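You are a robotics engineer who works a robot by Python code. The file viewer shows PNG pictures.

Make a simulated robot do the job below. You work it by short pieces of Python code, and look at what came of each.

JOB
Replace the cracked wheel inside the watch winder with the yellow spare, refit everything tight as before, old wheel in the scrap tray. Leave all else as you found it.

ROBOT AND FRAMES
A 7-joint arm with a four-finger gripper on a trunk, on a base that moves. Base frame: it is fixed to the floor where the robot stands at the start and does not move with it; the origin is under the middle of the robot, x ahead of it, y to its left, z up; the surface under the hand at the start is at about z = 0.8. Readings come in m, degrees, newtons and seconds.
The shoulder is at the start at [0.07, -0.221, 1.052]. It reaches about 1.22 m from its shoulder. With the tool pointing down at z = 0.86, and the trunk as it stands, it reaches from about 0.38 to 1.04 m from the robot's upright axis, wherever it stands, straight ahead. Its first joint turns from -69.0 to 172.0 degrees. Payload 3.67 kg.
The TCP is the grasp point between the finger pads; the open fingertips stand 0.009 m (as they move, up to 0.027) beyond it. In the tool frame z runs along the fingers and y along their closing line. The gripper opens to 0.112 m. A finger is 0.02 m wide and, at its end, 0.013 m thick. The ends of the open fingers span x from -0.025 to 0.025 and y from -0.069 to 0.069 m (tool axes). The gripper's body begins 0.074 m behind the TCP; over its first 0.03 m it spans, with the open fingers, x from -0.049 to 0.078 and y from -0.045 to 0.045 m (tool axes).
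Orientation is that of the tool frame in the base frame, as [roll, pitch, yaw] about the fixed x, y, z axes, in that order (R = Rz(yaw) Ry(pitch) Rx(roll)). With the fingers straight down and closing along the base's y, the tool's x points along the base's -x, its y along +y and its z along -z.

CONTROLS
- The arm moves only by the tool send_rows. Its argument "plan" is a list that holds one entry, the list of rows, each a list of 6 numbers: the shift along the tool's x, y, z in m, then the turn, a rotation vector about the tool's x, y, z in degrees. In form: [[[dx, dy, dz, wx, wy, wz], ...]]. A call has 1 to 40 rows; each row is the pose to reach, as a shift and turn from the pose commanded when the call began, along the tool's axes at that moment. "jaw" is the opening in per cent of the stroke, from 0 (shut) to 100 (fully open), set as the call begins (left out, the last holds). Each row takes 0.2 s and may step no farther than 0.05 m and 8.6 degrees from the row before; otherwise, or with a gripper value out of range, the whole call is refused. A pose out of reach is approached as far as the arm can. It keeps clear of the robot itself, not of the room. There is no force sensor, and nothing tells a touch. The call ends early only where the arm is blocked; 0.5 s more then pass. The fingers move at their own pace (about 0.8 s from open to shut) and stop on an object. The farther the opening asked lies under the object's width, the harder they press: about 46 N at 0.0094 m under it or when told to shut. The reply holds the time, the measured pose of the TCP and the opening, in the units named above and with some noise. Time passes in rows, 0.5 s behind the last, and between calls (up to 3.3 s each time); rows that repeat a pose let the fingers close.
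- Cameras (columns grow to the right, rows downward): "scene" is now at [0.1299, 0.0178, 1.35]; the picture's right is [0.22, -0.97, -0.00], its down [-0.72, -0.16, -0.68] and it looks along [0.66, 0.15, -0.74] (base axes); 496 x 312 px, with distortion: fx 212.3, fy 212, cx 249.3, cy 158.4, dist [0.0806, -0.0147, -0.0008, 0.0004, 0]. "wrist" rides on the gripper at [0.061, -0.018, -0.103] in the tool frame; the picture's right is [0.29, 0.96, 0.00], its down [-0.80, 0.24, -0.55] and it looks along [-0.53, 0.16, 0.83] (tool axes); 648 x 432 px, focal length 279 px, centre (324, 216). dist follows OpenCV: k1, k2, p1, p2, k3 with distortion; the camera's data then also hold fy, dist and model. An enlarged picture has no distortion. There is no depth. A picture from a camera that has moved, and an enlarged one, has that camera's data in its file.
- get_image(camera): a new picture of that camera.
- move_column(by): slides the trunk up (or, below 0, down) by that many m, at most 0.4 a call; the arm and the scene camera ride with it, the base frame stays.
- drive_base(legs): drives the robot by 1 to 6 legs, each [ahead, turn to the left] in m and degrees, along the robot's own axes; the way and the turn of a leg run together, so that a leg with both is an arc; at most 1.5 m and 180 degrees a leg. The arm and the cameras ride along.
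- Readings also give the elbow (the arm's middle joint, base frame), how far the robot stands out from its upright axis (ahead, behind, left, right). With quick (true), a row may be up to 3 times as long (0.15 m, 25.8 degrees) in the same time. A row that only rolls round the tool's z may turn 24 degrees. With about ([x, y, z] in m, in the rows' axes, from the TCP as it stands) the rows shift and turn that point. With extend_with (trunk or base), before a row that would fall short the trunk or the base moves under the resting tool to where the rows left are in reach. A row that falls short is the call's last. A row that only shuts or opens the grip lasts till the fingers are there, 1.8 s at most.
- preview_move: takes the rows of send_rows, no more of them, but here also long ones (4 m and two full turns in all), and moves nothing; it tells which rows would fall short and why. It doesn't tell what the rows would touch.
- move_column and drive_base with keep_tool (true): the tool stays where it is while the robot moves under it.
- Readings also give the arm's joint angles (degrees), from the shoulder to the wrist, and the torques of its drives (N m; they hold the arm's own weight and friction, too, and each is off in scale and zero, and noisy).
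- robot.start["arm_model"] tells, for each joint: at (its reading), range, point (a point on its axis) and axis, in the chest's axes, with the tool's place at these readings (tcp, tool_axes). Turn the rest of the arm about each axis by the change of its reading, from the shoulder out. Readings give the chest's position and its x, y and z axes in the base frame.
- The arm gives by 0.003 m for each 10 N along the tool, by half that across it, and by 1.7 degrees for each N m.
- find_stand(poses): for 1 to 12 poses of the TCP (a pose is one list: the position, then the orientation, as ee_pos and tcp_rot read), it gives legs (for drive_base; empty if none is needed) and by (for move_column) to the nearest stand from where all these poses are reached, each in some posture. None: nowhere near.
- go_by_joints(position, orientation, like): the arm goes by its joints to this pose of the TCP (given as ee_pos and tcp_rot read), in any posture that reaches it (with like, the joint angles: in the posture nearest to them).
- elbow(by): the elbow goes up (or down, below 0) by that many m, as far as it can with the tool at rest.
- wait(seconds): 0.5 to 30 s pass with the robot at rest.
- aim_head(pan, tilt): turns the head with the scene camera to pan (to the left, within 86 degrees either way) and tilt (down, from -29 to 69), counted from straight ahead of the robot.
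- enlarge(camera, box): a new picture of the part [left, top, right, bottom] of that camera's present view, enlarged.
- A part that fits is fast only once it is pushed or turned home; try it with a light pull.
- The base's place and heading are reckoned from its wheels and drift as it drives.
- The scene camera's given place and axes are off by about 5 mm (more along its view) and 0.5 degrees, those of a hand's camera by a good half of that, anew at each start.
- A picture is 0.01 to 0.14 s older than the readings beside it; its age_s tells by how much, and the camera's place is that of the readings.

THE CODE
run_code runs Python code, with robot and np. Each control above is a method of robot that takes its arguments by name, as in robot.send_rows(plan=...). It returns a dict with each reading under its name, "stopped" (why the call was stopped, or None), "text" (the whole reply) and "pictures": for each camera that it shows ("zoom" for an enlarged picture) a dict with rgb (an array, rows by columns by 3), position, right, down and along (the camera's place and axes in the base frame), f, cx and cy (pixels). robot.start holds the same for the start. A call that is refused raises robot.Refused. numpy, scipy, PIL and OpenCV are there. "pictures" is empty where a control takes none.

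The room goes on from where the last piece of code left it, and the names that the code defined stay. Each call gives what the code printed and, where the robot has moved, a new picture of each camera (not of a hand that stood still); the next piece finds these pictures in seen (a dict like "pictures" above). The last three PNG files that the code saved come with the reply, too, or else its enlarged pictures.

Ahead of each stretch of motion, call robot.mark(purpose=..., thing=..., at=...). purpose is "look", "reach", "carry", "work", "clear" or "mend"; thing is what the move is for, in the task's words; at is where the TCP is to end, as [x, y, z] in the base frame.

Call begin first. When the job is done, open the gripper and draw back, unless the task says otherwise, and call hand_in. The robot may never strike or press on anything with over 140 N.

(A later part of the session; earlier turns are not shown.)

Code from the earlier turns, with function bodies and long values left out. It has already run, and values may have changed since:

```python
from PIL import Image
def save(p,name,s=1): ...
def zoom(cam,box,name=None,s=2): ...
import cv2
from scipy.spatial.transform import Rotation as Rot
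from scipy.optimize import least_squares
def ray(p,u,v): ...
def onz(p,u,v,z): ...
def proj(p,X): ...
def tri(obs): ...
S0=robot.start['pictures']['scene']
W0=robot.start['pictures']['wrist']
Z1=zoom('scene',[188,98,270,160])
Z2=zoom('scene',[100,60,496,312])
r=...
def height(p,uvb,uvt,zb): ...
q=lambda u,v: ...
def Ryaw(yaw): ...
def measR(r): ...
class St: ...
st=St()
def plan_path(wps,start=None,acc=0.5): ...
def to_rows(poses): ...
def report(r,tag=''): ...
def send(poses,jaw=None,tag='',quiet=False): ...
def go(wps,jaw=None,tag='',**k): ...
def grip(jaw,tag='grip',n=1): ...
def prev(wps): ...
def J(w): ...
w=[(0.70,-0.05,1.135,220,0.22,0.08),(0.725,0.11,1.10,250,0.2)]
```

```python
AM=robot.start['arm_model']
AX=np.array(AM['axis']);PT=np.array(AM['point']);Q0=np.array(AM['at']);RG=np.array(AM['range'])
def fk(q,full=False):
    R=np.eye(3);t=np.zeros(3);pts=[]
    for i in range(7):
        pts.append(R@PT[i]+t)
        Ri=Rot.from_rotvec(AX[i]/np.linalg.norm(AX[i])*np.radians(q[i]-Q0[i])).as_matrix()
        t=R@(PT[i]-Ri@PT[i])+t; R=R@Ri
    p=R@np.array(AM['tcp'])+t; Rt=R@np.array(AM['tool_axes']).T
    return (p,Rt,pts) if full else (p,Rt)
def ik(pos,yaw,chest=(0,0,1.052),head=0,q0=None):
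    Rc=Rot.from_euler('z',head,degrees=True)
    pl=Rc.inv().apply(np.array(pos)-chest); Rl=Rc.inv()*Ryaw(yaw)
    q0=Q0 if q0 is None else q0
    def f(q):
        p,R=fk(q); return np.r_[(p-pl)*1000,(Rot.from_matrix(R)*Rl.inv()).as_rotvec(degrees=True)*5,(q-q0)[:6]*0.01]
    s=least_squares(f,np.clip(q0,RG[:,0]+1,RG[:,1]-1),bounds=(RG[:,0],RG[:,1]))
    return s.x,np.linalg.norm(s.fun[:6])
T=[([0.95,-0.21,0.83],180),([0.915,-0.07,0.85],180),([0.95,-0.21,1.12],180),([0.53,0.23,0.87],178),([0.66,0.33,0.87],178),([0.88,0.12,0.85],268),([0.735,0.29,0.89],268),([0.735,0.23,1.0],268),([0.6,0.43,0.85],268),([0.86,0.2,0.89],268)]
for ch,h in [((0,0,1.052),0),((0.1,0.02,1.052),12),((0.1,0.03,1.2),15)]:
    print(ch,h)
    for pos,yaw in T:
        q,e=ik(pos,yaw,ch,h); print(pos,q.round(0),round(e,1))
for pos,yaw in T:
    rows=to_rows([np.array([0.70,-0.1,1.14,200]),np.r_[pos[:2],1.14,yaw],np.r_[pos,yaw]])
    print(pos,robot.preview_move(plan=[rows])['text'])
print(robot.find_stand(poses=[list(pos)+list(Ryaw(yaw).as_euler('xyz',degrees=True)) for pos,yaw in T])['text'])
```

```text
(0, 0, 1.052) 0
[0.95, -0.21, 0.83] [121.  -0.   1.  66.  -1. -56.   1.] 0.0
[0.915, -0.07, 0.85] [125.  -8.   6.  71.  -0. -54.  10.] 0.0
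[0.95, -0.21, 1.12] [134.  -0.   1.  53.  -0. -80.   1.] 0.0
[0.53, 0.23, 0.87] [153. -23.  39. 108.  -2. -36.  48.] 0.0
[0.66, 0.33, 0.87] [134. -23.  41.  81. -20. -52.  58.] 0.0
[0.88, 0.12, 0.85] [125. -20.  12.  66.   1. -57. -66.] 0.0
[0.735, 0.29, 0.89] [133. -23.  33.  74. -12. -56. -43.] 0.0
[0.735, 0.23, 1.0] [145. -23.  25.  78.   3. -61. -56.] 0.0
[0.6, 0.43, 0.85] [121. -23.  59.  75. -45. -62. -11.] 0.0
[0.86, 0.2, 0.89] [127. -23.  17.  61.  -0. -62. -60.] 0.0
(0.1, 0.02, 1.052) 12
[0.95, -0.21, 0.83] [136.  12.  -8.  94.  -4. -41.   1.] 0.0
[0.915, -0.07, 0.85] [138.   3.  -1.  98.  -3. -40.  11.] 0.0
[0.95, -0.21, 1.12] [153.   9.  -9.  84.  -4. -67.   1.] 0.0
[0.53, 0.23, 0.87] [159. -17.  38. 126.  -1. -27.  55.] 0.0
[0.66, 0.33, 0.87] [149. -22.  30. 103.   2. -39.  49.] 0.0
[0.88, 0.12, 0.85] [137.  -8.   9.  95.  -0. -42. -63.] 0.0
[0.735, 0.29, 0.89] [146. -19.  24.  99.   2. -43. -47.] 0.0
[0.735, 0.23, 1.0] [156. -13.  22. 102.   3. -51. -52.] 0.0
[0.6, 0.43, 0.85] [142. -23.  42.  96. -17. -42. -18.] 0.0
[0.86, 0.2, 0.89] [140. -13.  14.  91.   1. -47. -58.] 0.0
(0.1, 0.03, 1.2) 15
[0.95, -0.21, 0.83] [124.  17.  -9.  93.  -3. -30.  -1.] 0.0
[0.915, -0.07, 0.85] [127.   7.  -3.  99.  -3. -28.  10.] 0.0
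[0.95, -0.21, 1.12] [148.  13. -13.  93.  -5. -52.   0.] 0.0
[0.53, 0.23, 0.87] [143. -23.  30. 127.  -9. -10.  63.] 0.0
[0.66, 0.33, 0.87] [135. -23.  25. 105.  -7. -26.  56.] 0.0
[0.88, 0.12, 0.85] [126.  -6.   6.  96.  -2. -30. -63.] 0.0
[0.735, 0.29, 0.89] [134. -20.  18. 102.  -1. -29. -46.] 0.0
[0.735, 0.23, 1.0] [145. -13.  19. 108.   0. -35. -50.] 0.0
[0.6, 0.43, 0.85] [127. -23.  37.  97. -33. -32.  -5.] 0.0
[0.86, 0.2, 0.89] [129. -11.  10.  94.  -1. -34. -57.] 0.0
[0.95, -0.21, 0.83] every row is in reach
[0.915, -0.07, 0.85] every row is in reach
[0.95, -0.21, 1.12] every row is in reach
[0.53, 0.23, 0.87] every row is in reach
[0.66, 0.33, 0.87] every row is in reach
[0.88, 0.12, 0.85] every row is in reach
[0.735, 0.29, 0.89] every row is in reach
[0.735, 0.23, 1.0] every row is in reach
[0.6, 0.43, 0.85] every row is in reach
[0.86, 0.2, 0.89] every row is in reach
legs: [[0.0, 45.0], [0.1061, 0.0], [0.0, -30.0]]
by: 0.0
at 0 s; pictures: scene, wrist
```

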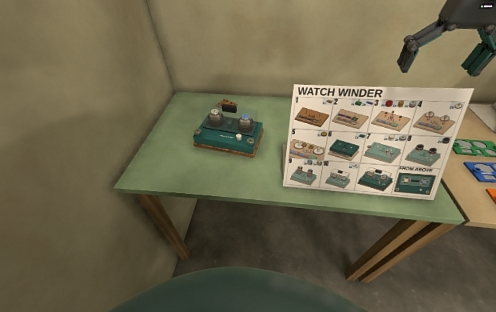

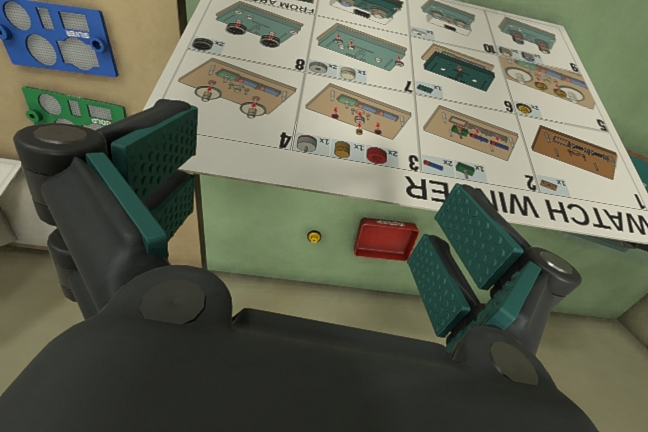

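```python
for ch,h in [((0.088,0.017,1.052),22)]:
    for pos,yaw in T:
        q,e=ik(pos,yaw,ch,h); print(pos,q.round(0),round(e,1))
robot.mark(purpose='reach',thing='hood of the watch winder',at=[0.82,0.02,1.13])
r=robot.drive_base(legs=[[0.09,22]]); print(r['text'])
for c,p in r['pictures'].items(): print(c,p['position'])
r=robot.aim_head(pan=-6,tilt=45); print(r['text'])
```

```text
[0.95, -0.21, 0.83] [140.  20. -17.  97.  -5. -39.   0.] 0.0
[0.915, -0.07, 0.85] [141.  11.  -9. 102.  -4. -38.  11.] 0.0
[0.95, -0.21, 1.12] [158.  15. -19.  88.  -7. -66.   2.] 0.0
[0.53, 0.23, 0.87] [158. -12.  29. 130.  -1. -25.  56.] 0.0
[0.66, 0.33, 0.87] [148. -16.  22. 108.   1. -37.  50.] 0.0
[0.88, 0.12, 0.85] [139.  -0.   2.  99.  -2. -39. -63.] 0.0
[0.735, 0.29, 0.89] [146. -12.  16. 104.   1. -41. -46.] 0.0
[0.735, 0.23, 1.0] [156.  -7.  14. 107.   1. -49. -51.] 0.0
[0.6, 0.43, 0.85] [146. -23.  29. 101.   1. -39. -30.] 0.0
[0.86, 0.2, 0.89] [141.  -5.   7.  96.  -1. -44. -57.] 0.0
t: 1.6
ee_pos: [0.8216, 0.0165, 1.1316]
tcp_rot: [-180.0, -0.1, -158.5]
gripper_width: 0.112
joint angles: [164.8, 3.1, -2.7, 102.3, -2.6, -62.4, -2.2]
joint torques: [37.39, -8.83, 2.89, -22.2, 0.1, 0.3, -0.07]
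elbow: [0.4041, -0.1276, 1.5458]
trunk travel left (down, up): [-0.5, 0.34]
robot x, y, heading: [0.0904, 0.0166, 21.7]
stands out: [0.734, 0.28, 0.3, 0.349]
chest position: [0.0876, 0.0177, 1.0519]
chest axes: [[0.9304, 0.3666, 0.0004], [-0.3666, 0.9304, 0.0008], [-0.0001, -0.0009, 1.0]]
head pan, tilt: [12.9, 47.4]
t: 2.8
ee_pos: [0.8215, 0.0168, 1.1312]
tcp_rot: [-180.0, -0.1, -158.5]
gripper_width: 0.112
joint angles: [164.9, 3.1, -2.7, 102.4, -2.6, -62.4, -2.2]
joint torques: [37.75, -8.69, 2.66, -22.41, -0.02, 0.19, -0.02]
elbow: [0.4018, -0.1293, 1.5438]
trunk travel left (down, up): [-0.5, 0.34]
robot x, y, heading: [0.0901, 0.0165, 21.7]
stands out: [0.735, 0.28, 0.3, 0.348]
chest position: [0.0876, 0.0181, 1.0519]
chest axes: [[0.9307, 0.3658, -0.0001], [-0.3658, 0.9307, 0.0003], [0.0002, -0.0003, 1.0]]
head pan, tilt: [-6.0, 45.0]
at 3 s; pictures: scene, wrist
```

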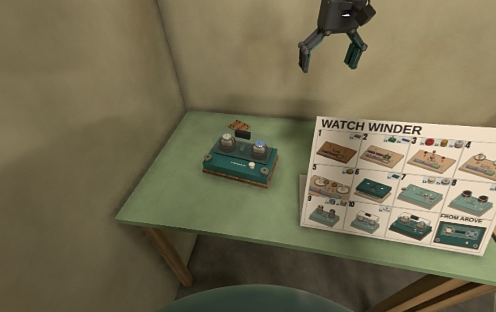

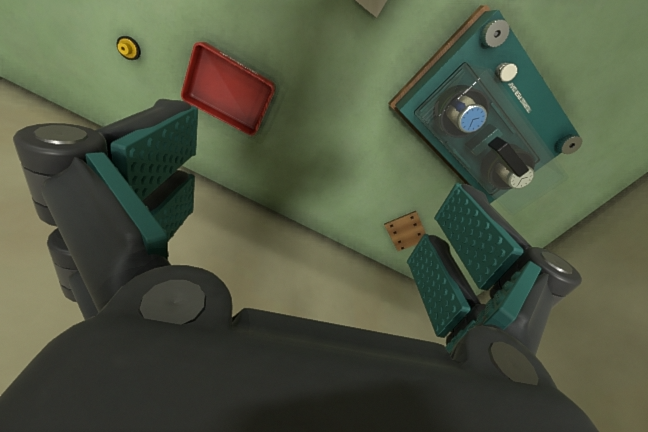

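```python
import time
from PIL import ImageDraw
st.p=np.array([0.82155,0.01665,1.1314]); st.yaw=201.5; st.last=r
SZ={'scene':(496,312),'wrist':(648,432)}
def mosaic(cam,box,s=6):
    W,H=SZ[cam]; tw,th=W/s,H/s
    base=robot.get_image(camera=cam)['pictures'][cam]
    l,t,rr,b=box; l=max(0,l);t=max(0,t);rr=min(W,rr);b=min(H,b)
    F=base['f']*s
    out=np.zeros((int((b-t)*s),int((rr-l)*s),3),np.uint8)
    cx=(base['cx']-l)*s; cy=(base['cy']-t)*s
    m=0.9 if cam=='scene' else 0.96
    nx=max(1,int(np.ceil((rr-l-tw)/(tw*m)))+1); ny=max(1,int(np.ceil((b-t-th)/(th*m)))+1)
    for y0 in np.linspace(t,max(t,b-th),ny):
        for x0 in np.linspace(l,max(l,rr-tw),nx):
            x0=min(x0,W-tw);y0=min(y0,H-th)
            z=robot.enlarge(camera=cam,box=[int(round(x0)),int(round(y0)),min(W,int(round(x0))+int(round(tw))),min(H,int(round(y0))+int(round(th)))])['pictures']['zoom']
            k=F/z['f']
            M=np.array([[k,0,cx-k*z['cx']+0.5*(k-1)],[0,k,cy-k*z['cy']+0.5*(k-1)]])
            w=cv2.warpAffine(np.asarray(z['rgb']).astype(np.uint8),M,(out.shape[1],out.shape[0]),flags=cv2.INTER_CUBIC,borderMode=cv2.BORDER_REPLICATE)
            mk=cv2.warpAffine(np.ones(z['rgb'].shape[:2],np.uint8),M,(out.shape[1],out.shape[0]),flags=cv2.INTER_NEAREST)>0
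            out[mk]=w[mk]
    p=dict(rgb=out,position=np.array(z['position']),right=np.array(z['right']),down=np.array(z['down']),along=np.array(z['along']),f=F,cx=cx,cy=cy,cam=cam,
           ee=np.array(st.last['ee_pos']),rot=np.array(st.last['tcp_rot']),cmd=np.r_[st.p,st.yaw],q=st.last['joint angles'],w=st.last['gripper_width'])
    st.views.append(p); p['id']=len(st.views)-1
    return p
def show(p,name,box=None,s=1,pts=None,lines=None,gain=1.0,gamma=1.0):
    a=np.asarray(p['rgb']).astype(float); a=(np.clip(a*gain/255,0,1)**gamma*255).astype(np.uint8)
    im=Image.fromarray(a); l,t=0,0
    if box is not None: im=im.crop(box); l,t=box[:2]
    if s!=1: im=im.resize((int(im.width*s),int(im.height*s)),Image.LANCZOS)
    d=ImageDraw.Draw(im)
    if pts is not None:
        for u,v in np.atleast_2d(pts):
            u=(u-l)*s;v=(v-t)*s; d.line([u-5,v,u+5,v],fill=(255,0,255)); d.line([u,v-5,u,v+5],fill=(255,0,255))
    for L in lines or []:
        d.line([((u-l)*s,(v-t)*s) for u,v in L],fill=(255,40,40),width=1)
    im.save(name)
t0=time.time()
V0=mosaic('wrist',[380,0,600,210]); show(V0,'a.png')
V1=mosaic('scene',[190,110,295,200]); show(V1,'b.png',s=2)
V2=mosaic('wrist',[100,20,290,145]); show(V2,'c.png')
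print(time.time()-t0,V0['rgb'].shape,V1['rgb'].shape)
z=zoom('wrist',[100,100,208,172]); print(z['f'],z['cx'],z['cy'],z['rgb'].shape)
```

```text
25.93803334236145 (1260, 1320, 3) (540, 630, 3)
1671.5 1344.0 696.0 (432, 648, 3)
at 3 s; pictures: a.png, b.png, c.png
```

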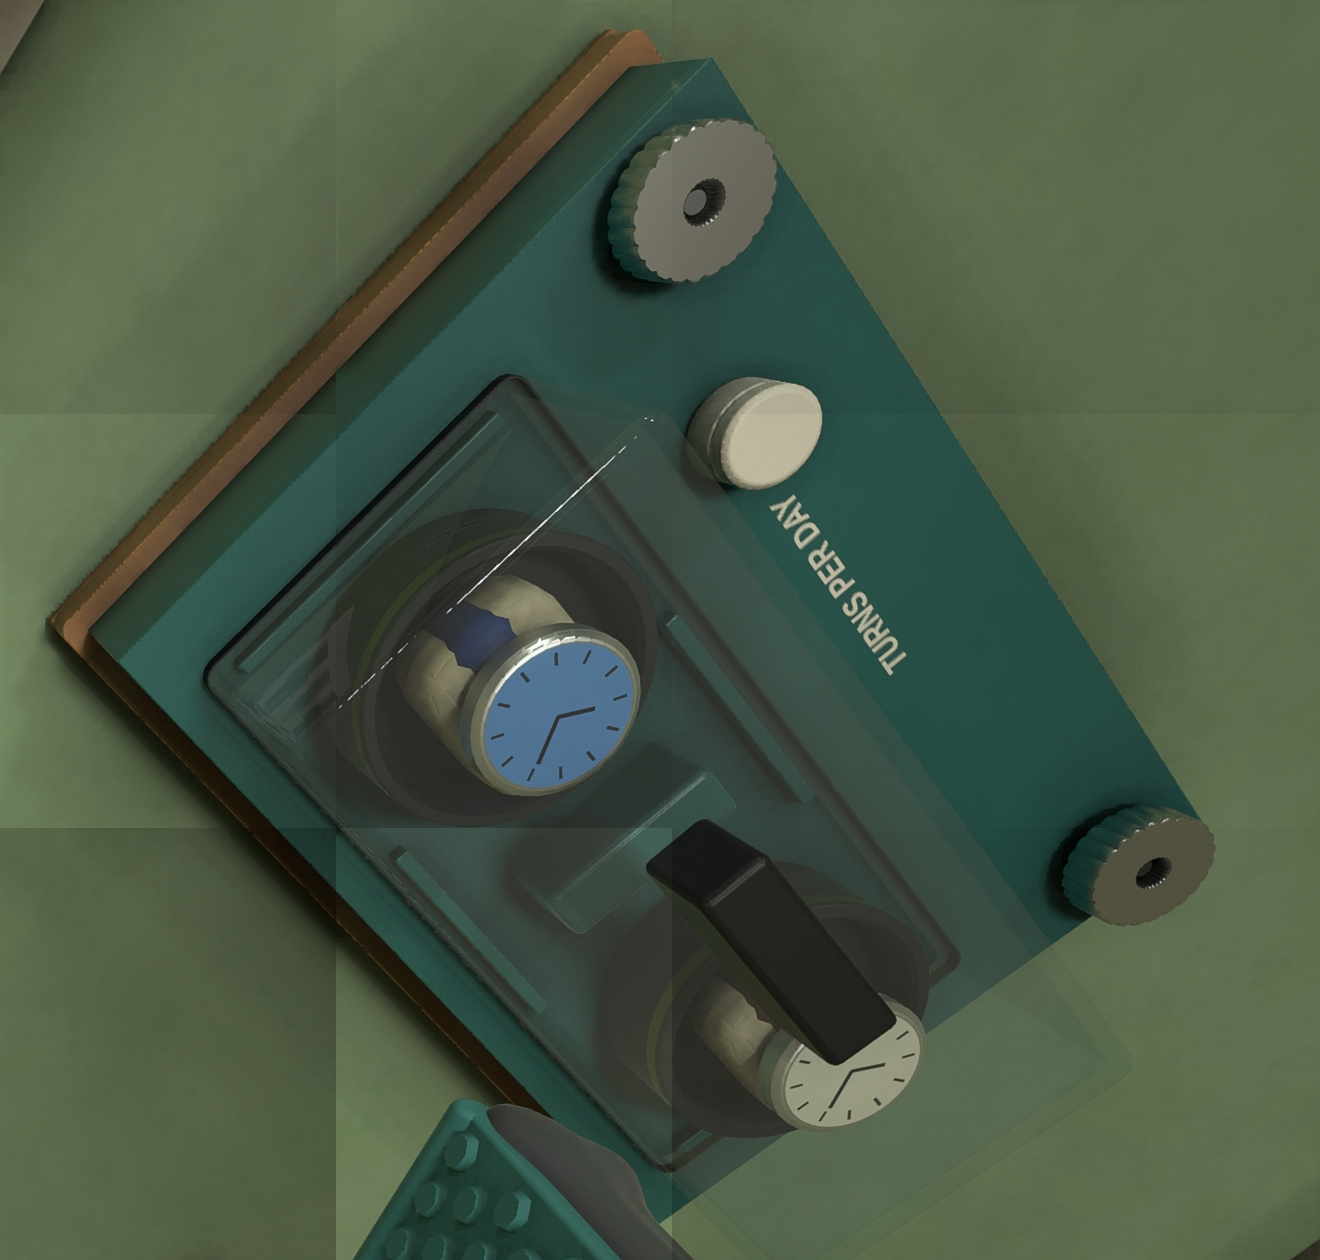

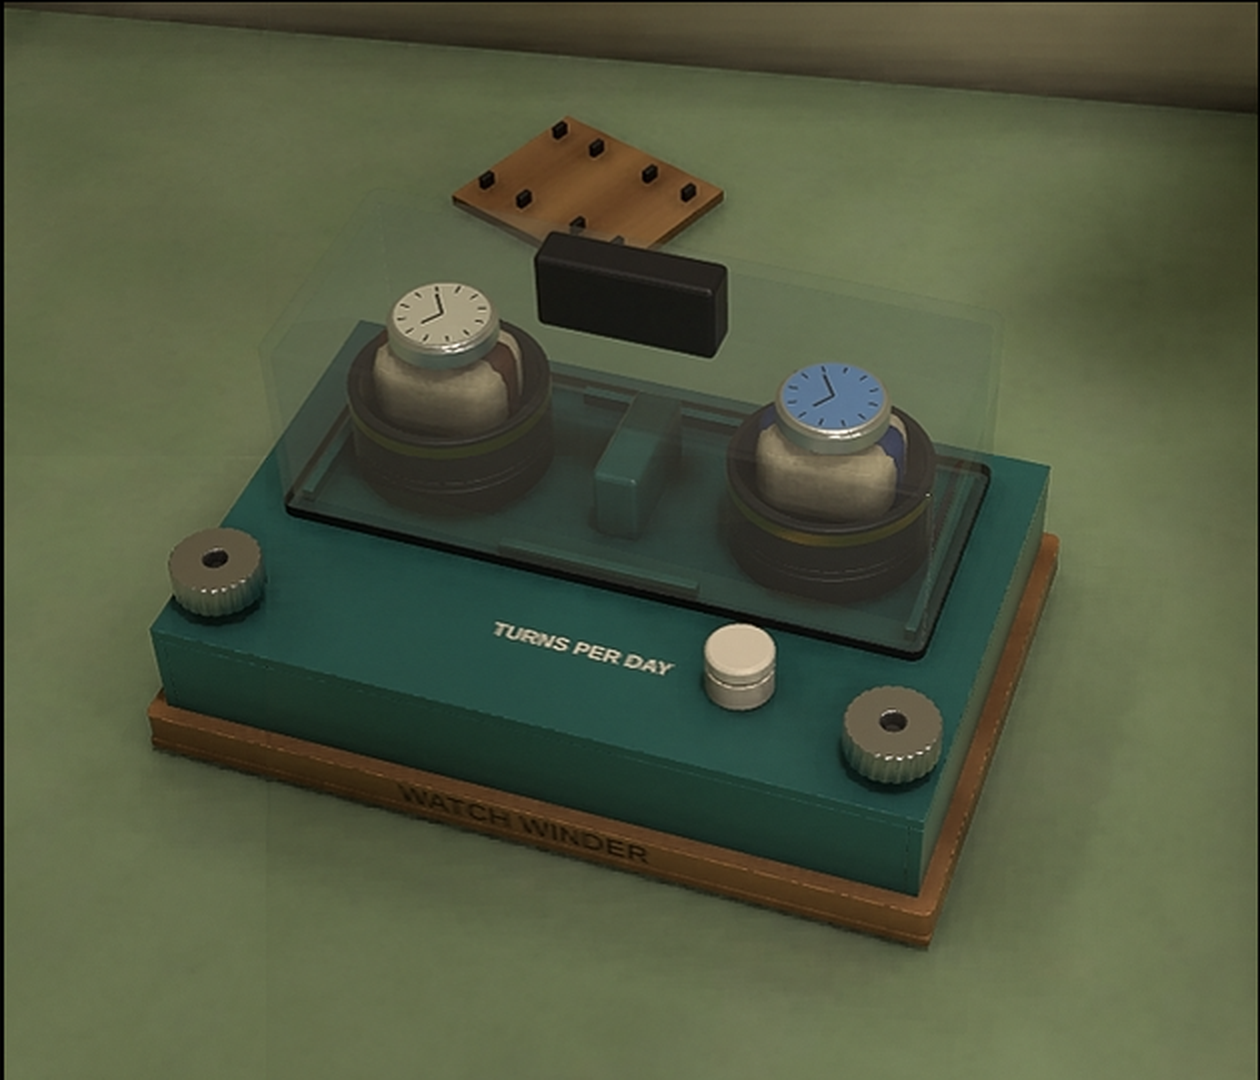

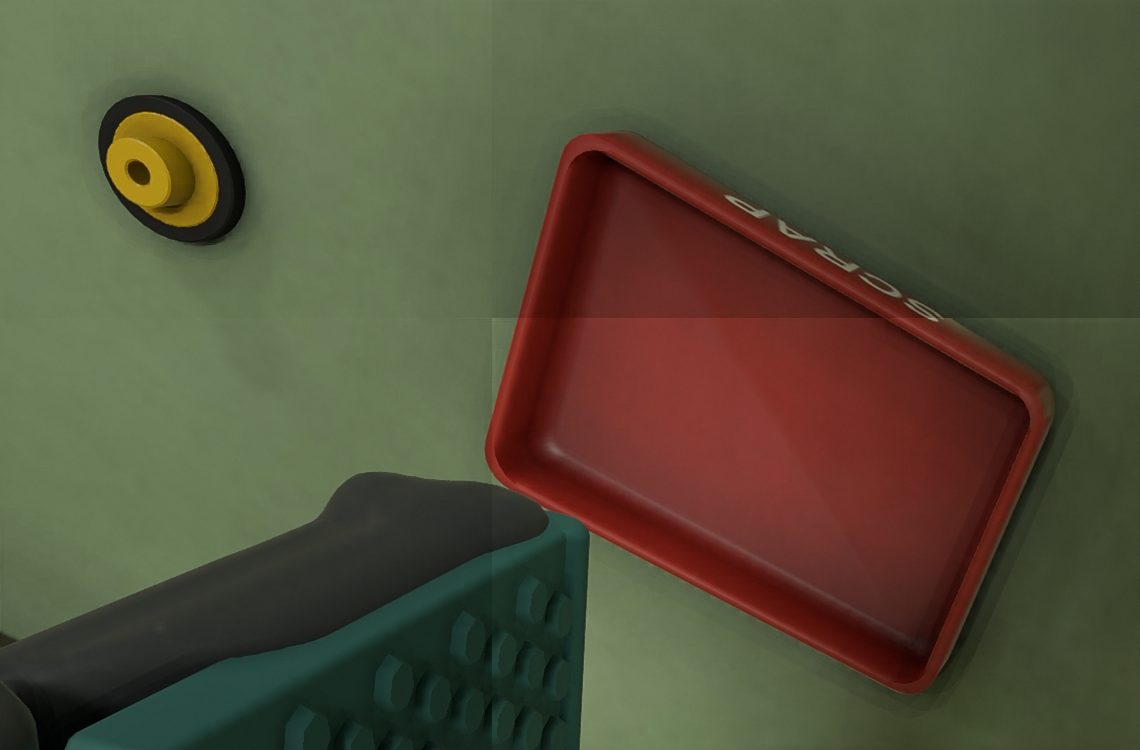

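```python
OBS={}
def add(V,d,s=1,off=(0,0)):
    for n,(u,v) in d.items(): OBS.setdefault(n,{})[V['id']]=(u/s+off[0],v/s+off[1])
add(V0,dict(nutR=(704.5,201.5),nutL=(1153.5,873),knob=(771,437),wB=(559,717),wW=(851,1072),dFR=(710.5,58.5),dBR=(121,663),dFRb=(630,67),dBRb=(90,632),hFR=(710,904),hFL=(896,1021),hBL=(837,1063)))
OBS['hBR']={0:(710,904)}; OBS['hFR']={0:(764,861)}
add(V1,dict(nutR=(893,720),nutL=(215,557),knob=(740,646),wB=(833,394),wW=(442,312),dFR=(923,821),dBR=(1050,466),dFRb=(919,897),dFL=(151,629),dBL=(361,320),hFR=(713,292),hBR=(726,266),hFL=(536,257),hBL=(552,233)),s=2)
for n,o in OBS.items():
    if len(o)>1: X,e=tri([(st.views[i],*uv) for i,uv in o.items()]); print(n,X,np.round(np.array(e)*1000,1))
```

```text
nutR [0.6528 0.1308 0.8615] [1.1 1.1]
nutL [0.6628 0.3251 0.8621] [2.3 2.3]
knob [0.6673 0.1758 0.8623] [1.2 1.2]
wB [0.7309 0.167  0.9   ] [1.5 1.5]
wW [0.7369 0.2822 0.9001] [2.3 2.3]
dFR [0.6344 0.118  0.8462] [1.1 1.1]
dBR [0.7778 0.1109 0.8458] [1.7 1.7]
dFRb [0.6343 0.1175 0.8151] [1.4 1.4]
hFR [0.7268 0.2001 0.932 ] [2.1 2.1]
hFL [0.7288 0.2498 0.932 ] [2. 2.]
hBL [0.7408 0.2493 0.9315] [2.1 2.1]
hBR [0.7378 0.1994 0.9325] [2. 2.]
at 3 s; pictures: none, as the robot has not moved
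```

```python
robot.mark(purpose='reach',thing='hood of the watch winder',at=[0.7335,0.2247,0.937])
r=go([(0.76,0.17,1.08,255,0.2,0.06),(0.7335,0.2247,1.0,267.1,0.15)],jaw=36,tag='above hood')
V3=mosaic('wrist',[150,0,520,300],s=3.5); show(V3,'a.png')
```

```text
above hood t=5.7 cmd=[0.7335 0.2247 1.    ] yaw=267.1 err_mm=[ 0.  -1.  -0.2] erot=[-0.29  0.22 -0.1 ] w=0.0405 stop=None
   q=[153.3, 2.6, 22.9, 106.8, -16.0, -50.6, -35.4] tau=[44.36, 5.03, 5.03, -20.12, 0.09, 0.2, -0.07] chest=[0.0878, 0.0173, 1.0518]
at 6 s; pictures: scene, wrist, a.png
```

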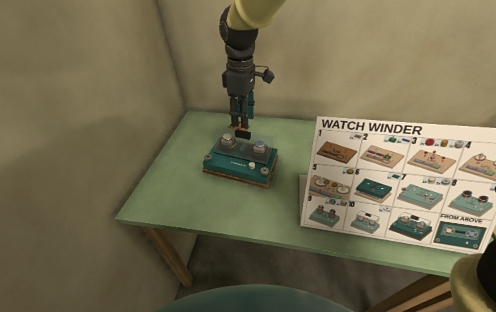

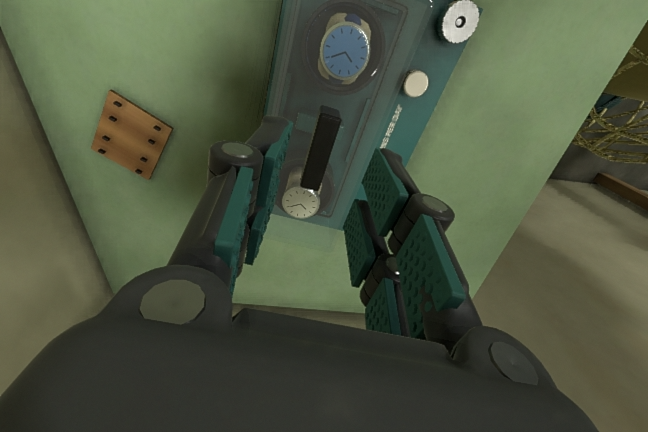

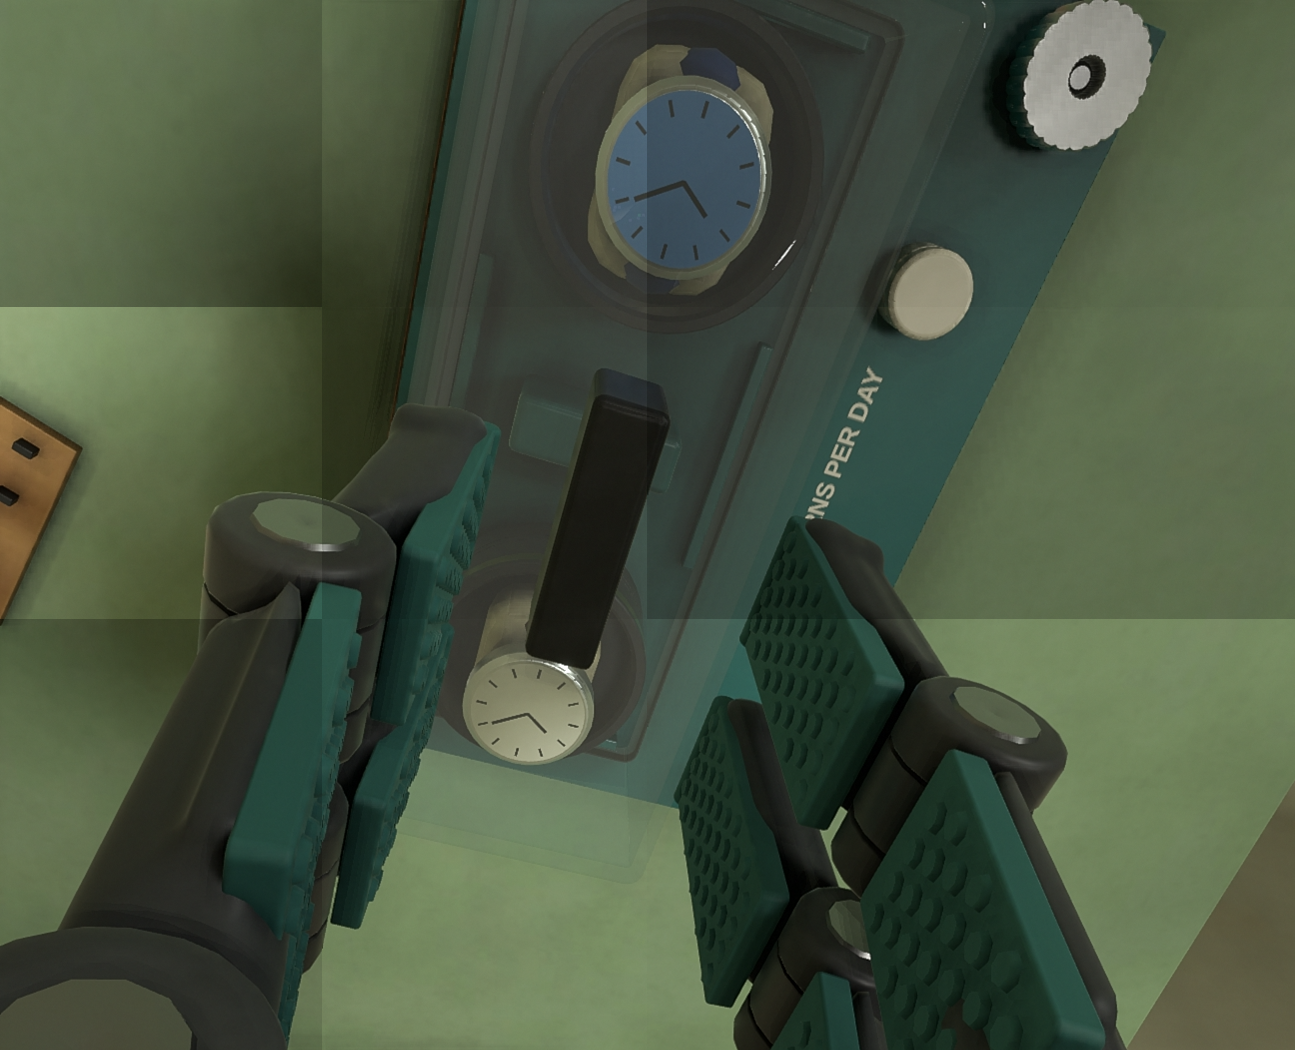

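```python
add(V3,dict(nutR=(1087,77),knob=(931,293),wB=(685,183),wW=(528,714),dFR=(1166,33),hBR=(598,397),hFR=(667,416),hBL=(527,654),hFL=(591,667)))
def toolR(V): return Rot.from_euler('xyz',V['rot'],degrees=True)
def camtool(V):
    R=toolR(V).inv(); return R.apply(V['position']-V['ee']),R.apply(np.array([V['right'],V['down'],V['along']]))
for V in (V0,V3): print(camtool(V))
def toolcam(V):
    p,A=camtool(V); return dict(V,position=p,right=A[0],down=A[1],along=A[2])
def onplane(p,u,v,k,val):
    o,d=ray(p,u,v); return o+d*(val-o[k])/d[k]
for uv in [(793,518),(741,638),(715,698),(675,797),(884,684),(803,821),(762,902),(707,1001)]:
    print(uv,onplane(toolcam(V3),*uv,1,0.02025))
print(onplane(toolcam(V3),499,428,0,0.025))
for n,o in OBS.items():
    if len(o)>1: X,e=tri([(st.views[i],*uv) for i,uv in o.items()]); print(n,X,np.round(np.array(e)*1000,1))
V4=mosaic('scene',[205,40,290,150]); show(V4,'a.png',s=2)
show(V3,'b.png',box=(620,480,980,1020),s=2.4)
```

```text
(array([ 0.0615, -0.0198, -0.1038]), array([[ 0.2879,  0.9576, -0.0026],
       [-0.7962,  0.2378, -0.5564],
       [-0.5322,  0.1623,  0.8309]]))
(array([ 0.0626, -0.0189, -0.1039]), array([[ 0.2854,  0.9584, -0.0006],
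       [-0.7977,  0.2373, -0.5544],
       [-0.5311,  0.1587,  0.8323]]))
(793, 518) [0.0233 0.0203 0.0306]
(741, 638) [0.0029 0.0203 0.0317]
(715, 698) [-0.0086  0.0203  0.0323]
(675, 797) [-0.0288  0.0203  0.0317]
(884, 684) [ 0.0253  0.0203 -0.0208]
(803, 821) [ 0.006   0.0203 -0.0187]
(762, 902) [-0.0062  0.0203 -0.0188]
(707, 1001) [-0.0249  0.0203 -0.0177]
[ 0.025  -0.0226  0.026 ]
nutR [0.6534 0.1311 0.8606] [1.2 1.3 0.8]
nutL [0.6628 0.3251 0.8621] [2.3 2.3]
knob [0.6681 0.1762 0.8614] [1.4 1.5 1. ]
wB [0.7317 0.1674 0.8993] [1.6 1.7 0.9]
wW [0.7378 0.2831 0.8996] [1.9 2.9 1.4]
dFR [0.6349 0.1183 0.8454] [1.2 1.3 0.7]
dBR [0.7778 0.1109 0.8458] [1.7 1.7]
dFRb [0.6343 0.1175 0.8151] [1.4 1.4]
hFR [0.7277 0.2005 0.9314] [2.1 2.2 0.9]
hFL [0.7295 0.2505 0.9315] [1.7 2.4 1.1]
hBL [0.742  0.2504 0.9308] [1.9 2.9 1.8]
hBR [0.7393 0.2001 0.9315] [2.3 2.3 1.6]
at 6 s; pictures: a.png, b.png
```

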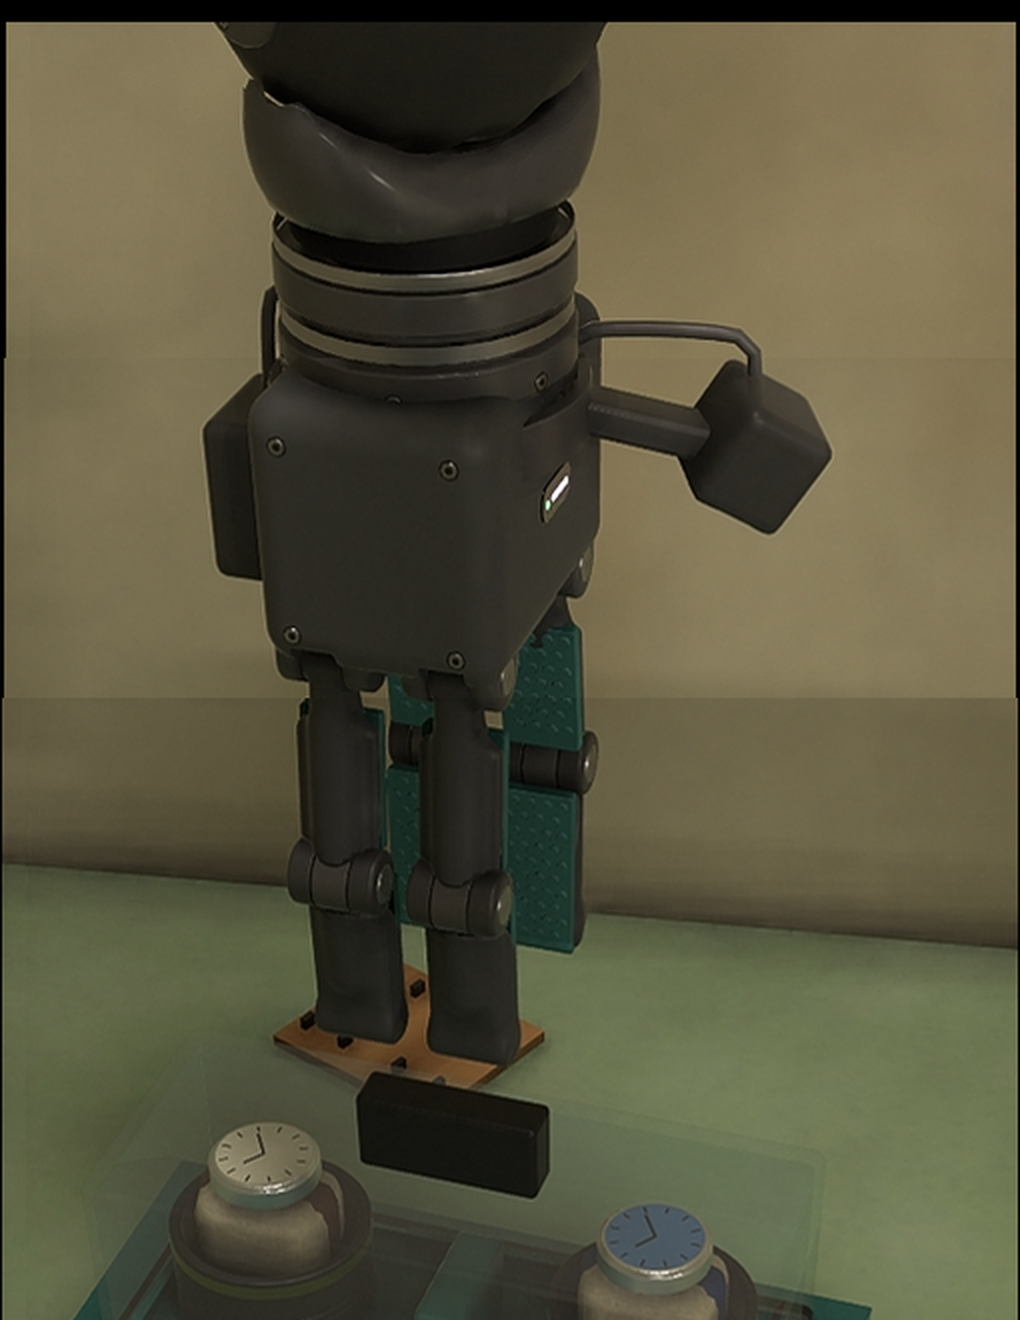

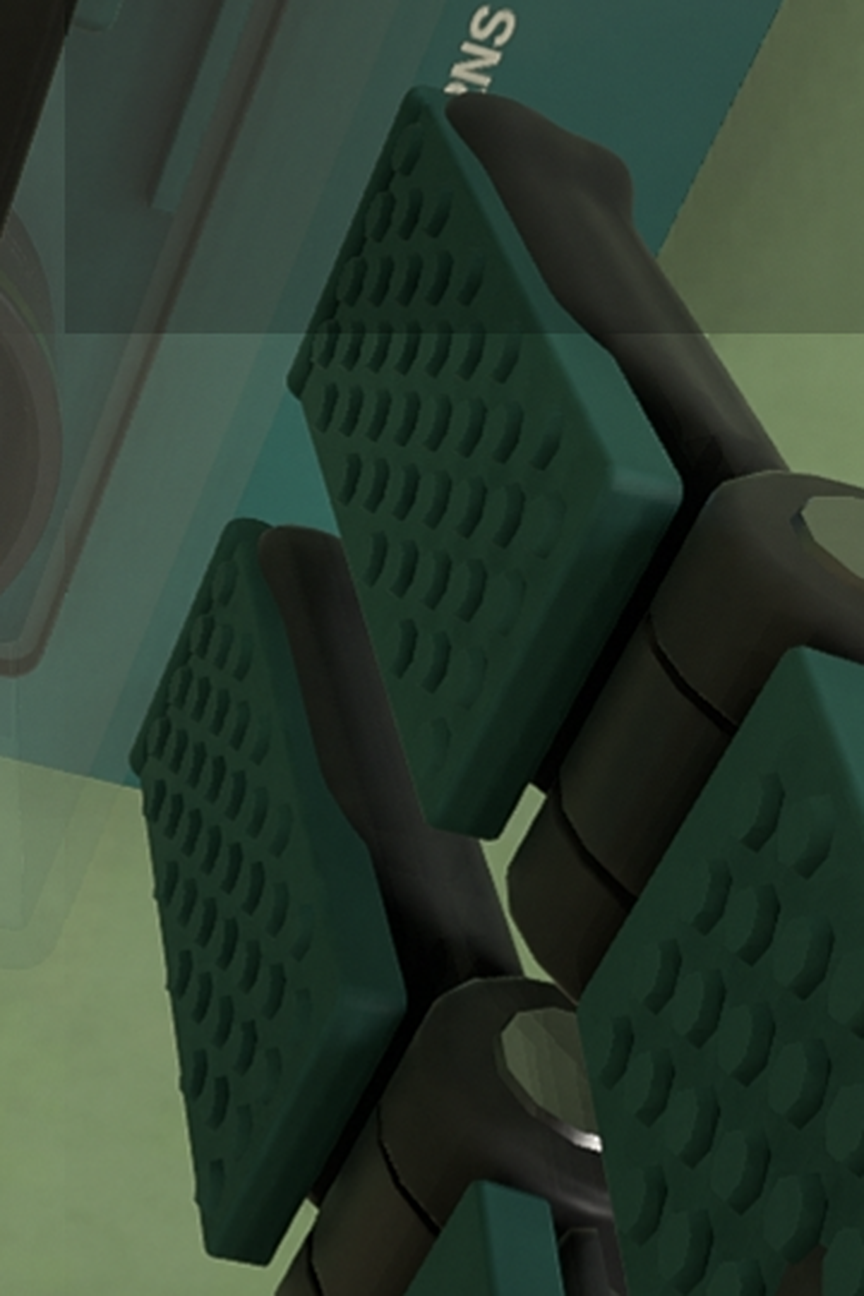

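```python
CAL={'wrist':np.zeros(6),'scene':np.zeros(6)}
def corr(V,c=None,dv=None):
    c=CAL[V['cam']] if c is None else c
    A=np.array([V['right'],V['down'],V['along']])
    u,_,vt=np.linalg.svd(A); A=u@vt
    pos=V['position']+A.T@c[:3]; A2=(A.T@Rot.from_rotvec(c[3:]).as_matrix()).T
    if dv is not None:
        pos=pos+dv[:3]; A2=(Rot.from_rotvec(dv[3:]).as_matrix()@A2.T).T
    return dict(V,position=pos,right=A2[0],down=A2[1],along=A2[2])
PTS={}; DV={}
def bundle(names=None,sp=0.0003,sr=0.05,verbose=True):
    names=[n for n,o in OBS.items() if len(o)>1] if names is None else names
    vs=sorted({i for n in names for i in OBS[n]})
    X0=[tri([(st.views[i],*uv) for i,uv in OBS[n].items()])[0] for n in names]
    def unpack(x): return x[:6],x[6:12],x[12:12+6*len(vs)].reshape(-1,6),x[12+6*len(vs):].reshape(-1,3)
    def f(x):
        cw,cs,dv,X=unpack(x); res=[cw[:3]/0.002,cw[3:]/np.radians(0.3),cs[:3]/0.005,cs[3:]/np.radians(0.5),(dv[:,:3]/sp).ravel(),(dv[:,3:]/np.radians(sr)).ravel()]
        C={i:corr(st.views[i],cw if st.views[i]['cam']=='wrist' else cs,dv[k]) for k,i in enumerate(vs)}
        for n,Xn in zip(names,X):
            for i,uv in OBS[n].items(): res.append((proj(C[i],Xn)-uv)/1.5)
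        return np.concatenate(res)
    s=least_squares(f,np.r_[CAL['wrist'],CAL['scene'],np.zeros(6*len(vs)),np.ravel(X0)],x_scale=1e-3,loss='soft_l1',f_scale=2)
    cw,cs,dv,X=unpack(s.x); CAL['wrist']=cw;CAL['scene']=cs
    for k,i in enumerate(vs): DV[i]=dv[k]
    PTS.update(zip(names,X))
    if verbose:
        sd=np.sqrt(np.diag(np.linalg.inv(s.jac.T@s.jac)))
        print('wrist',cw[:3]*1000,np.degrees(cw[3:]),'sd',sd[:3]*1000,np.degrees(sd[3:6])); print('scene',cs[:3]*1000,np.degrees(cs[3:]))
        for i in vs: print('view',i,(DV[i][:3]*1000).round(2),np.degrees(DV[i][3:]).round(3))
        for n in names: print(n,PTS[n],[round(float(np.linalg.norm(proj(CV(st.views[i]),PTS[n])-uv)),1) for i,uv in OBS[n].items()])
def CV(V): return corr(V,None,DV.get(V['id']))
bundle()
print('handle h',height(CV(V1),(713/2,292/2),(712/2,357/2),PTS['hFR'][2]))
S1=seen['scene']; S1=dict(S1,cam='scene',id=-1)
V5=mosaic('scene',[285,105,345,235],s=4); show(V5,'a.png',s=2)
```

```text
wrist [0.2147 1.149  1.3595] [ 0.1193 -0.0685  0.085 ] sd [1.3144 1.4989 1.8701] [0.1725 0.2059 0.2335]
scene [-0.3903 -0.0543 -4.3298] [ 0.2257 -0.1999  0.2378]
view 0 [ 0.04  0.   -0.07] [-0.001 -0.006 -0.008]
view 1 [-0.01 -0.    0.01] [ 0.004 -0.001 -0.   ]
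view 3 [-0.03 -0.    0.06] [-0.008  0.002  0.005]
nutR [0.6541 0.1328 0.8613] [0.7, 1.1, 0.5]
nutL [0.6646 0.3283 0.862 ] [0.0, 0.1]
knob [0.6689 0.1777 0.8624] [0.7, 1.0, 0.7]
wB [0.7324 0.1687 0.9007] [0.9, 0.6, 1.1]
wW [0.7388 0.2845 0.9007] [0.5, 0.2, 0.6]
dFR [0.6357 0.1201 0.8461] [0.4, 0.5, 0.4]
dBR [0.7791 0.1125 0.8471] [0.3, 0.8]
dFRb [0.6356 0.1197 0.8152] [0.2, 0.5]
hFR [0.7286 0.2014 0.9336] [1.6, 1.5, 1.1]
hFL [0.7305 0.2516 0.9328] [1.3, 0.5, 1.6]
hBL [0.7429 0.2519 0.932 ] [1.1, 0.9, 1.2]
hBR [0.74   0.201  0.9337] [2.4, 1.3, 3.2]
handle h (array([0.7274, 0.2013, 0.9336]), array([0.7273, 0.2017, 0.9112]))
at 6 s; pictures: a.png
```

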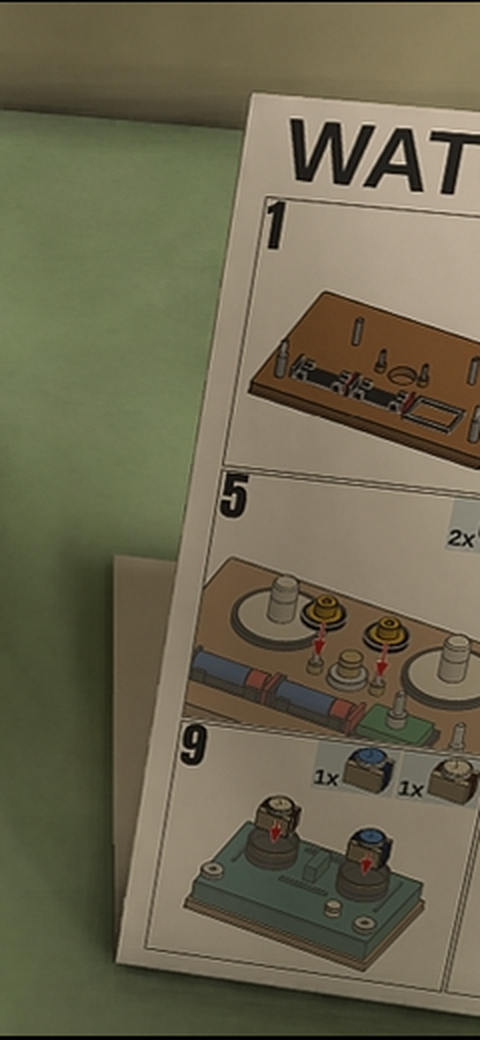

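```python
for n,uv,z in [('BL',(117,963),0.8),('stand',(115,556),0.8)]: print(n,onz(CV(V5),uv[0]/2,uv[1]/2,z))
print('TL',onplane(CV(V5),250/2,94/2,2,1.053))
YW=-3.0
G={'hood':np.array([0.7355,0.2268,0.9415,270+YW])}
robot.mark(purpose='reach',thing='hood of the watch winder',at=list(G['hood'][:3]))
go([(*G['hood'],0.1)],tag='hood down')
grip(0,'hood grip')
V6=mosaic('wrist',[150,0,560,300],s=3); show(V6,'a.png')
robot.mark(purpose='carry',thing='hood of the watch winder',at=[0.875,0.13,0.896])
go([(*(G['hood']+[0,0,0.012,0]),0.03)],tag='hood lift')
V7=mosaic('scene',[200,115,283,192]); show(V7,'b.png',s=2)
```

```text
BL [0.5301 0.001  0.8   ]
stand [0.7206 0.0215 0.8   ]
TL [0.694  0.0168 1.053 ]
hood down t=7.0 cmd=[0.7355 0.2268 0.9415] yaw=267.0 err_mm=[ 0.9 -1.9 -1.7] erot=[-0.19  0.21 -0.  ] w=0.0405 stop=None
   q=[149.2, 1.1, 21.7, 108.2, -17.0, -44.7, -34.7] tau=[47.0, 5.19, 5.47, -18.02, -0.02, 0.34, 0.04] chest=[0.0878, 0.0172, 1.0518]
hood grip t=8.0 cmd=[0.7355 0.2268 0.9415] yaw=267.0 err_mm=[-1.8 -1.5  0.4] erot=[-0.18  0.31  0.1 ] w=0.0142 stop=None
   q=[149.2, 1.2, 21.8, 108.3, -17.0, -44.8, -34.7] tau=[47.21, 6.98, 3.33, -20.55, -0.65, 0.58, -0.07] chest=[0.0875, 0.0174, 1.0518]
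hood lift t=9.2 cmd=[0.7355 0.2268 0.9535] yaw=267.0 err_mm=[-0.6 -0.9  0.3] erot=[-0.1   0.01 -0.1 ] w=0.0142 stop=None
   q=[150.2, 1.4, 22.0, 108.1, -16.9, -45.6, -34.8] tau=[46.57, 4.55, 5.46, -19.12, -0.03, 0.31, 0.03] chest=[0.088, 0.0174, 1.0518]
at 9 s; pictures: scene, wrist, a.png, b.png
```

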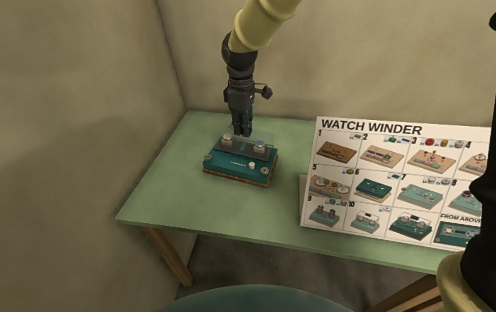

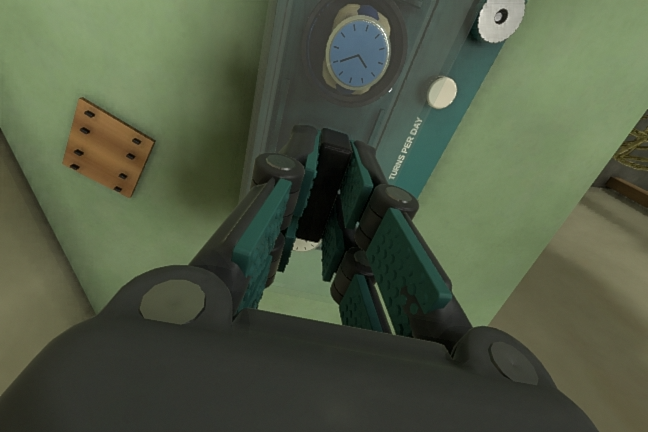

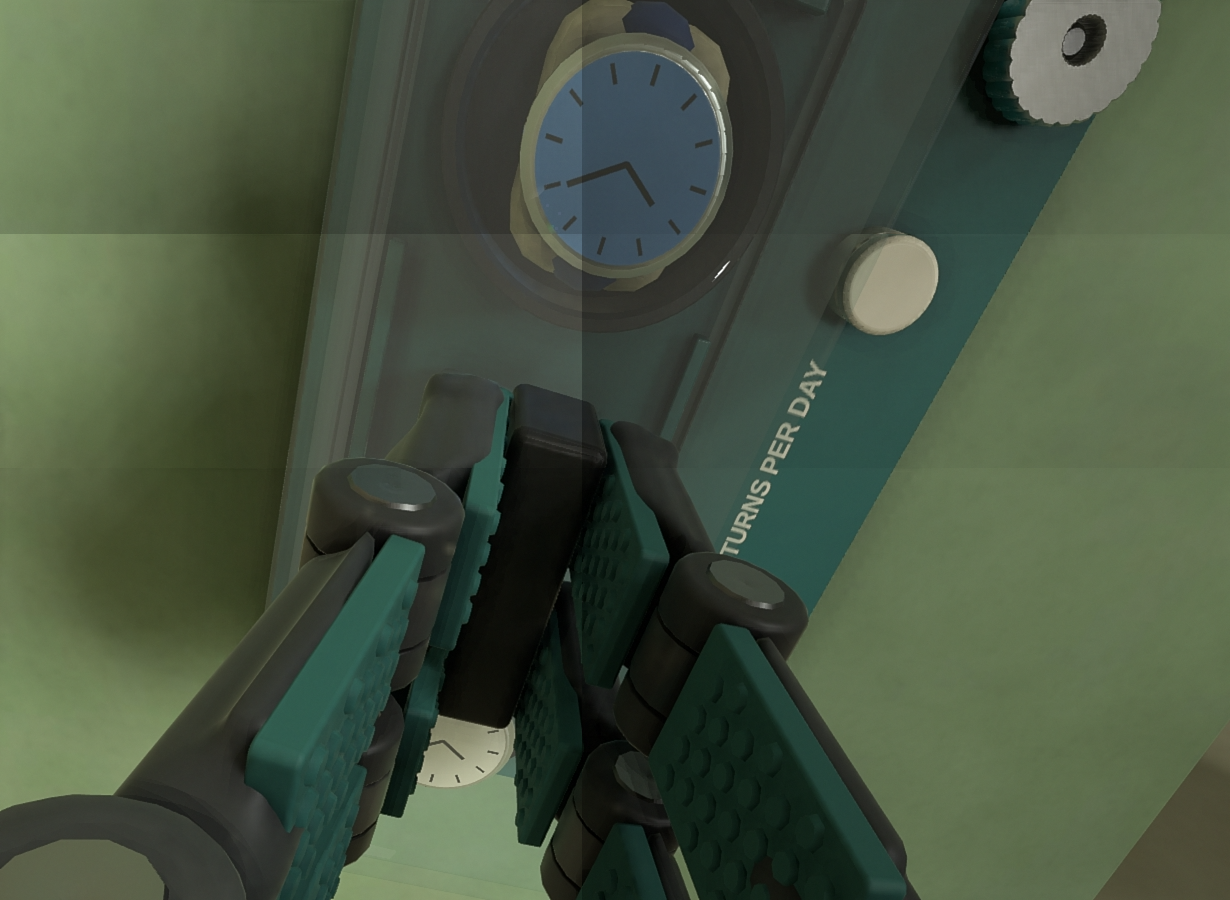

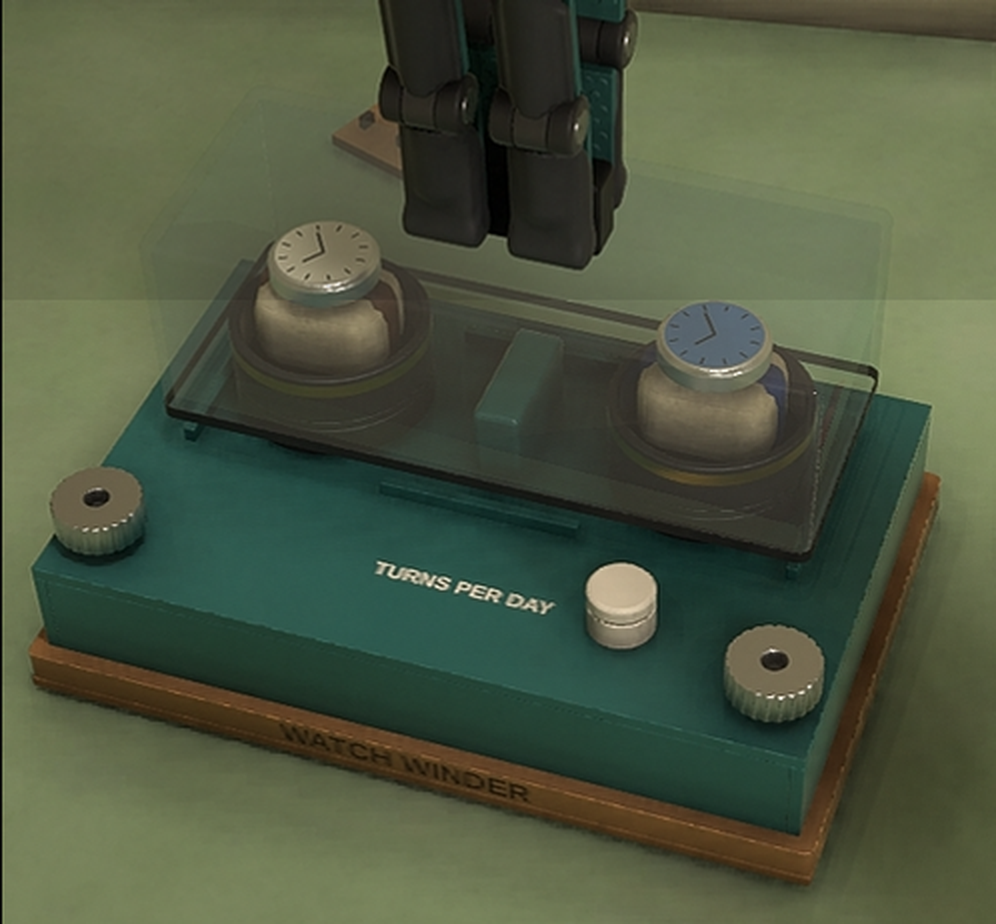

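```python
V8=mosaic('wrist',[230,0,540,260],s=3)
WL=[]
def camA(p):
    A=np.array([p['right'],p['down'],p['along']]); u,_,vt=np.linalg.svd(A); return (u@vt).T
def logw(p,r): WL.append((np.array(p['position']),camA(p),np.array(r['ee_pos']),Rot.from_euler('xyz',r['tcp_rot'],degrees=True).as_matrix()))
logw(W0,robot.start)
for V in (V0,V3,V6,V8): logw(V,dict(ee_pos=V['ee'],tcp_rot=V['rot']))
def mount():
    Rm=Rot.from_matrix([Rt.T@Rc for pc,Rc,pt,Rt in WL]).mean().as_matrix()
    t=np.array([Rc.T@(pt-pc) for pc,Rc,pt,Rt in WL]); return Rm,t.mean(0),t.std(0)
def tcp_from_cam(p):
    Rm,t,_=mount(); Rc=camA(p); return np.array(p['position'])+Rc@t, Rot.from_matrix(Rc@Rm.T)
def report(r,tag=''):
    R=measR(r); e=(R*Ryaw(st.yaw).inv()).as_rotvec(degrees=True); s=''
    if 'wrist' in r['pictures']:
        logw(r['pictures']['wrist'],r); pc,Rc=tcp_from_cam(r['pictures']['wrist'])
        s=f" camerr={((pc-st.p)*1000).round(1)} {(Rc*Ryaw(st.yaw).inv()).as_rotvec(degrees=True).round(2)}"
    print(f"{tag} t={r['t']} cmd={st.p.round(4)} yaw={st.yaw:.1f} err={((np.array(r['ee_pos'])-st.p)*1000).round(1)} {e.round(1)}{s} w={r['gripper_width']} stop={r['stopped']}\n   q={r['joint angles']} tau={r['joint torques']}")
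print(mount())
for V in (V0,V3,V6,V8):
    pc,Rc=tcp_from_cam(V); print(((pc-V['cmd'][:3])*1000).round(1),(Rc*Ryaw(V['cmd'][3]).inv()).as_rotvec(degrees=True).round(2))
PK={'hood':np.array([0.875,0.135,0.8965,267.0])}
h=G['hood'];k=PK['hood']
go([(h[0],h[1],1.03,267,0.12,0.015),(k[0],k[1],1.03,267,0.2,0.035),(k[0],k[1],0.915,267,0.15,0),(*k,0.04)],tag='hood set')
V9=mosaic('scene',[200,100,310,192],s=5); show(V9,'b.png',s=2)
```

```text
(array([[ 0.2871, -0.7974, -0.5308],
       [ 0.9579,  0.2388,  0.1594],
       [-0.0003, -0.5542,  0.8324]]), array([ 0.0006, -0.0035,  0.1223]), array([0.0006, 0.0007, 0.0006]))
[0.6 0.2 0.1] [0.16 0.06 0.04]
[-0.3 -1.6  0.1] [-0.28  0.23 -0.2 ]
[-1.8 -0.7 -0.5] [-0.2   0.27  0.08]
[-1.2 -2.3  0.1] [-0.2  -0.16  0.08]
hood set t=12.9 cmd=[0.875  0.135  0.8965] yaw=267.0 err=[-0.1 -1.6  0.2] [-0.1  0.   0. ] w=0.0142 stop=None
   q=[140.5, 9.6, 14.0, 98.4, -22.9, -46.4, -44.2] tau=[56.18, -6.97, 7.05, -19.2, -0.02, 0.22, 0.0]
at 13 s; pictures: scene, wrist, b.png
```

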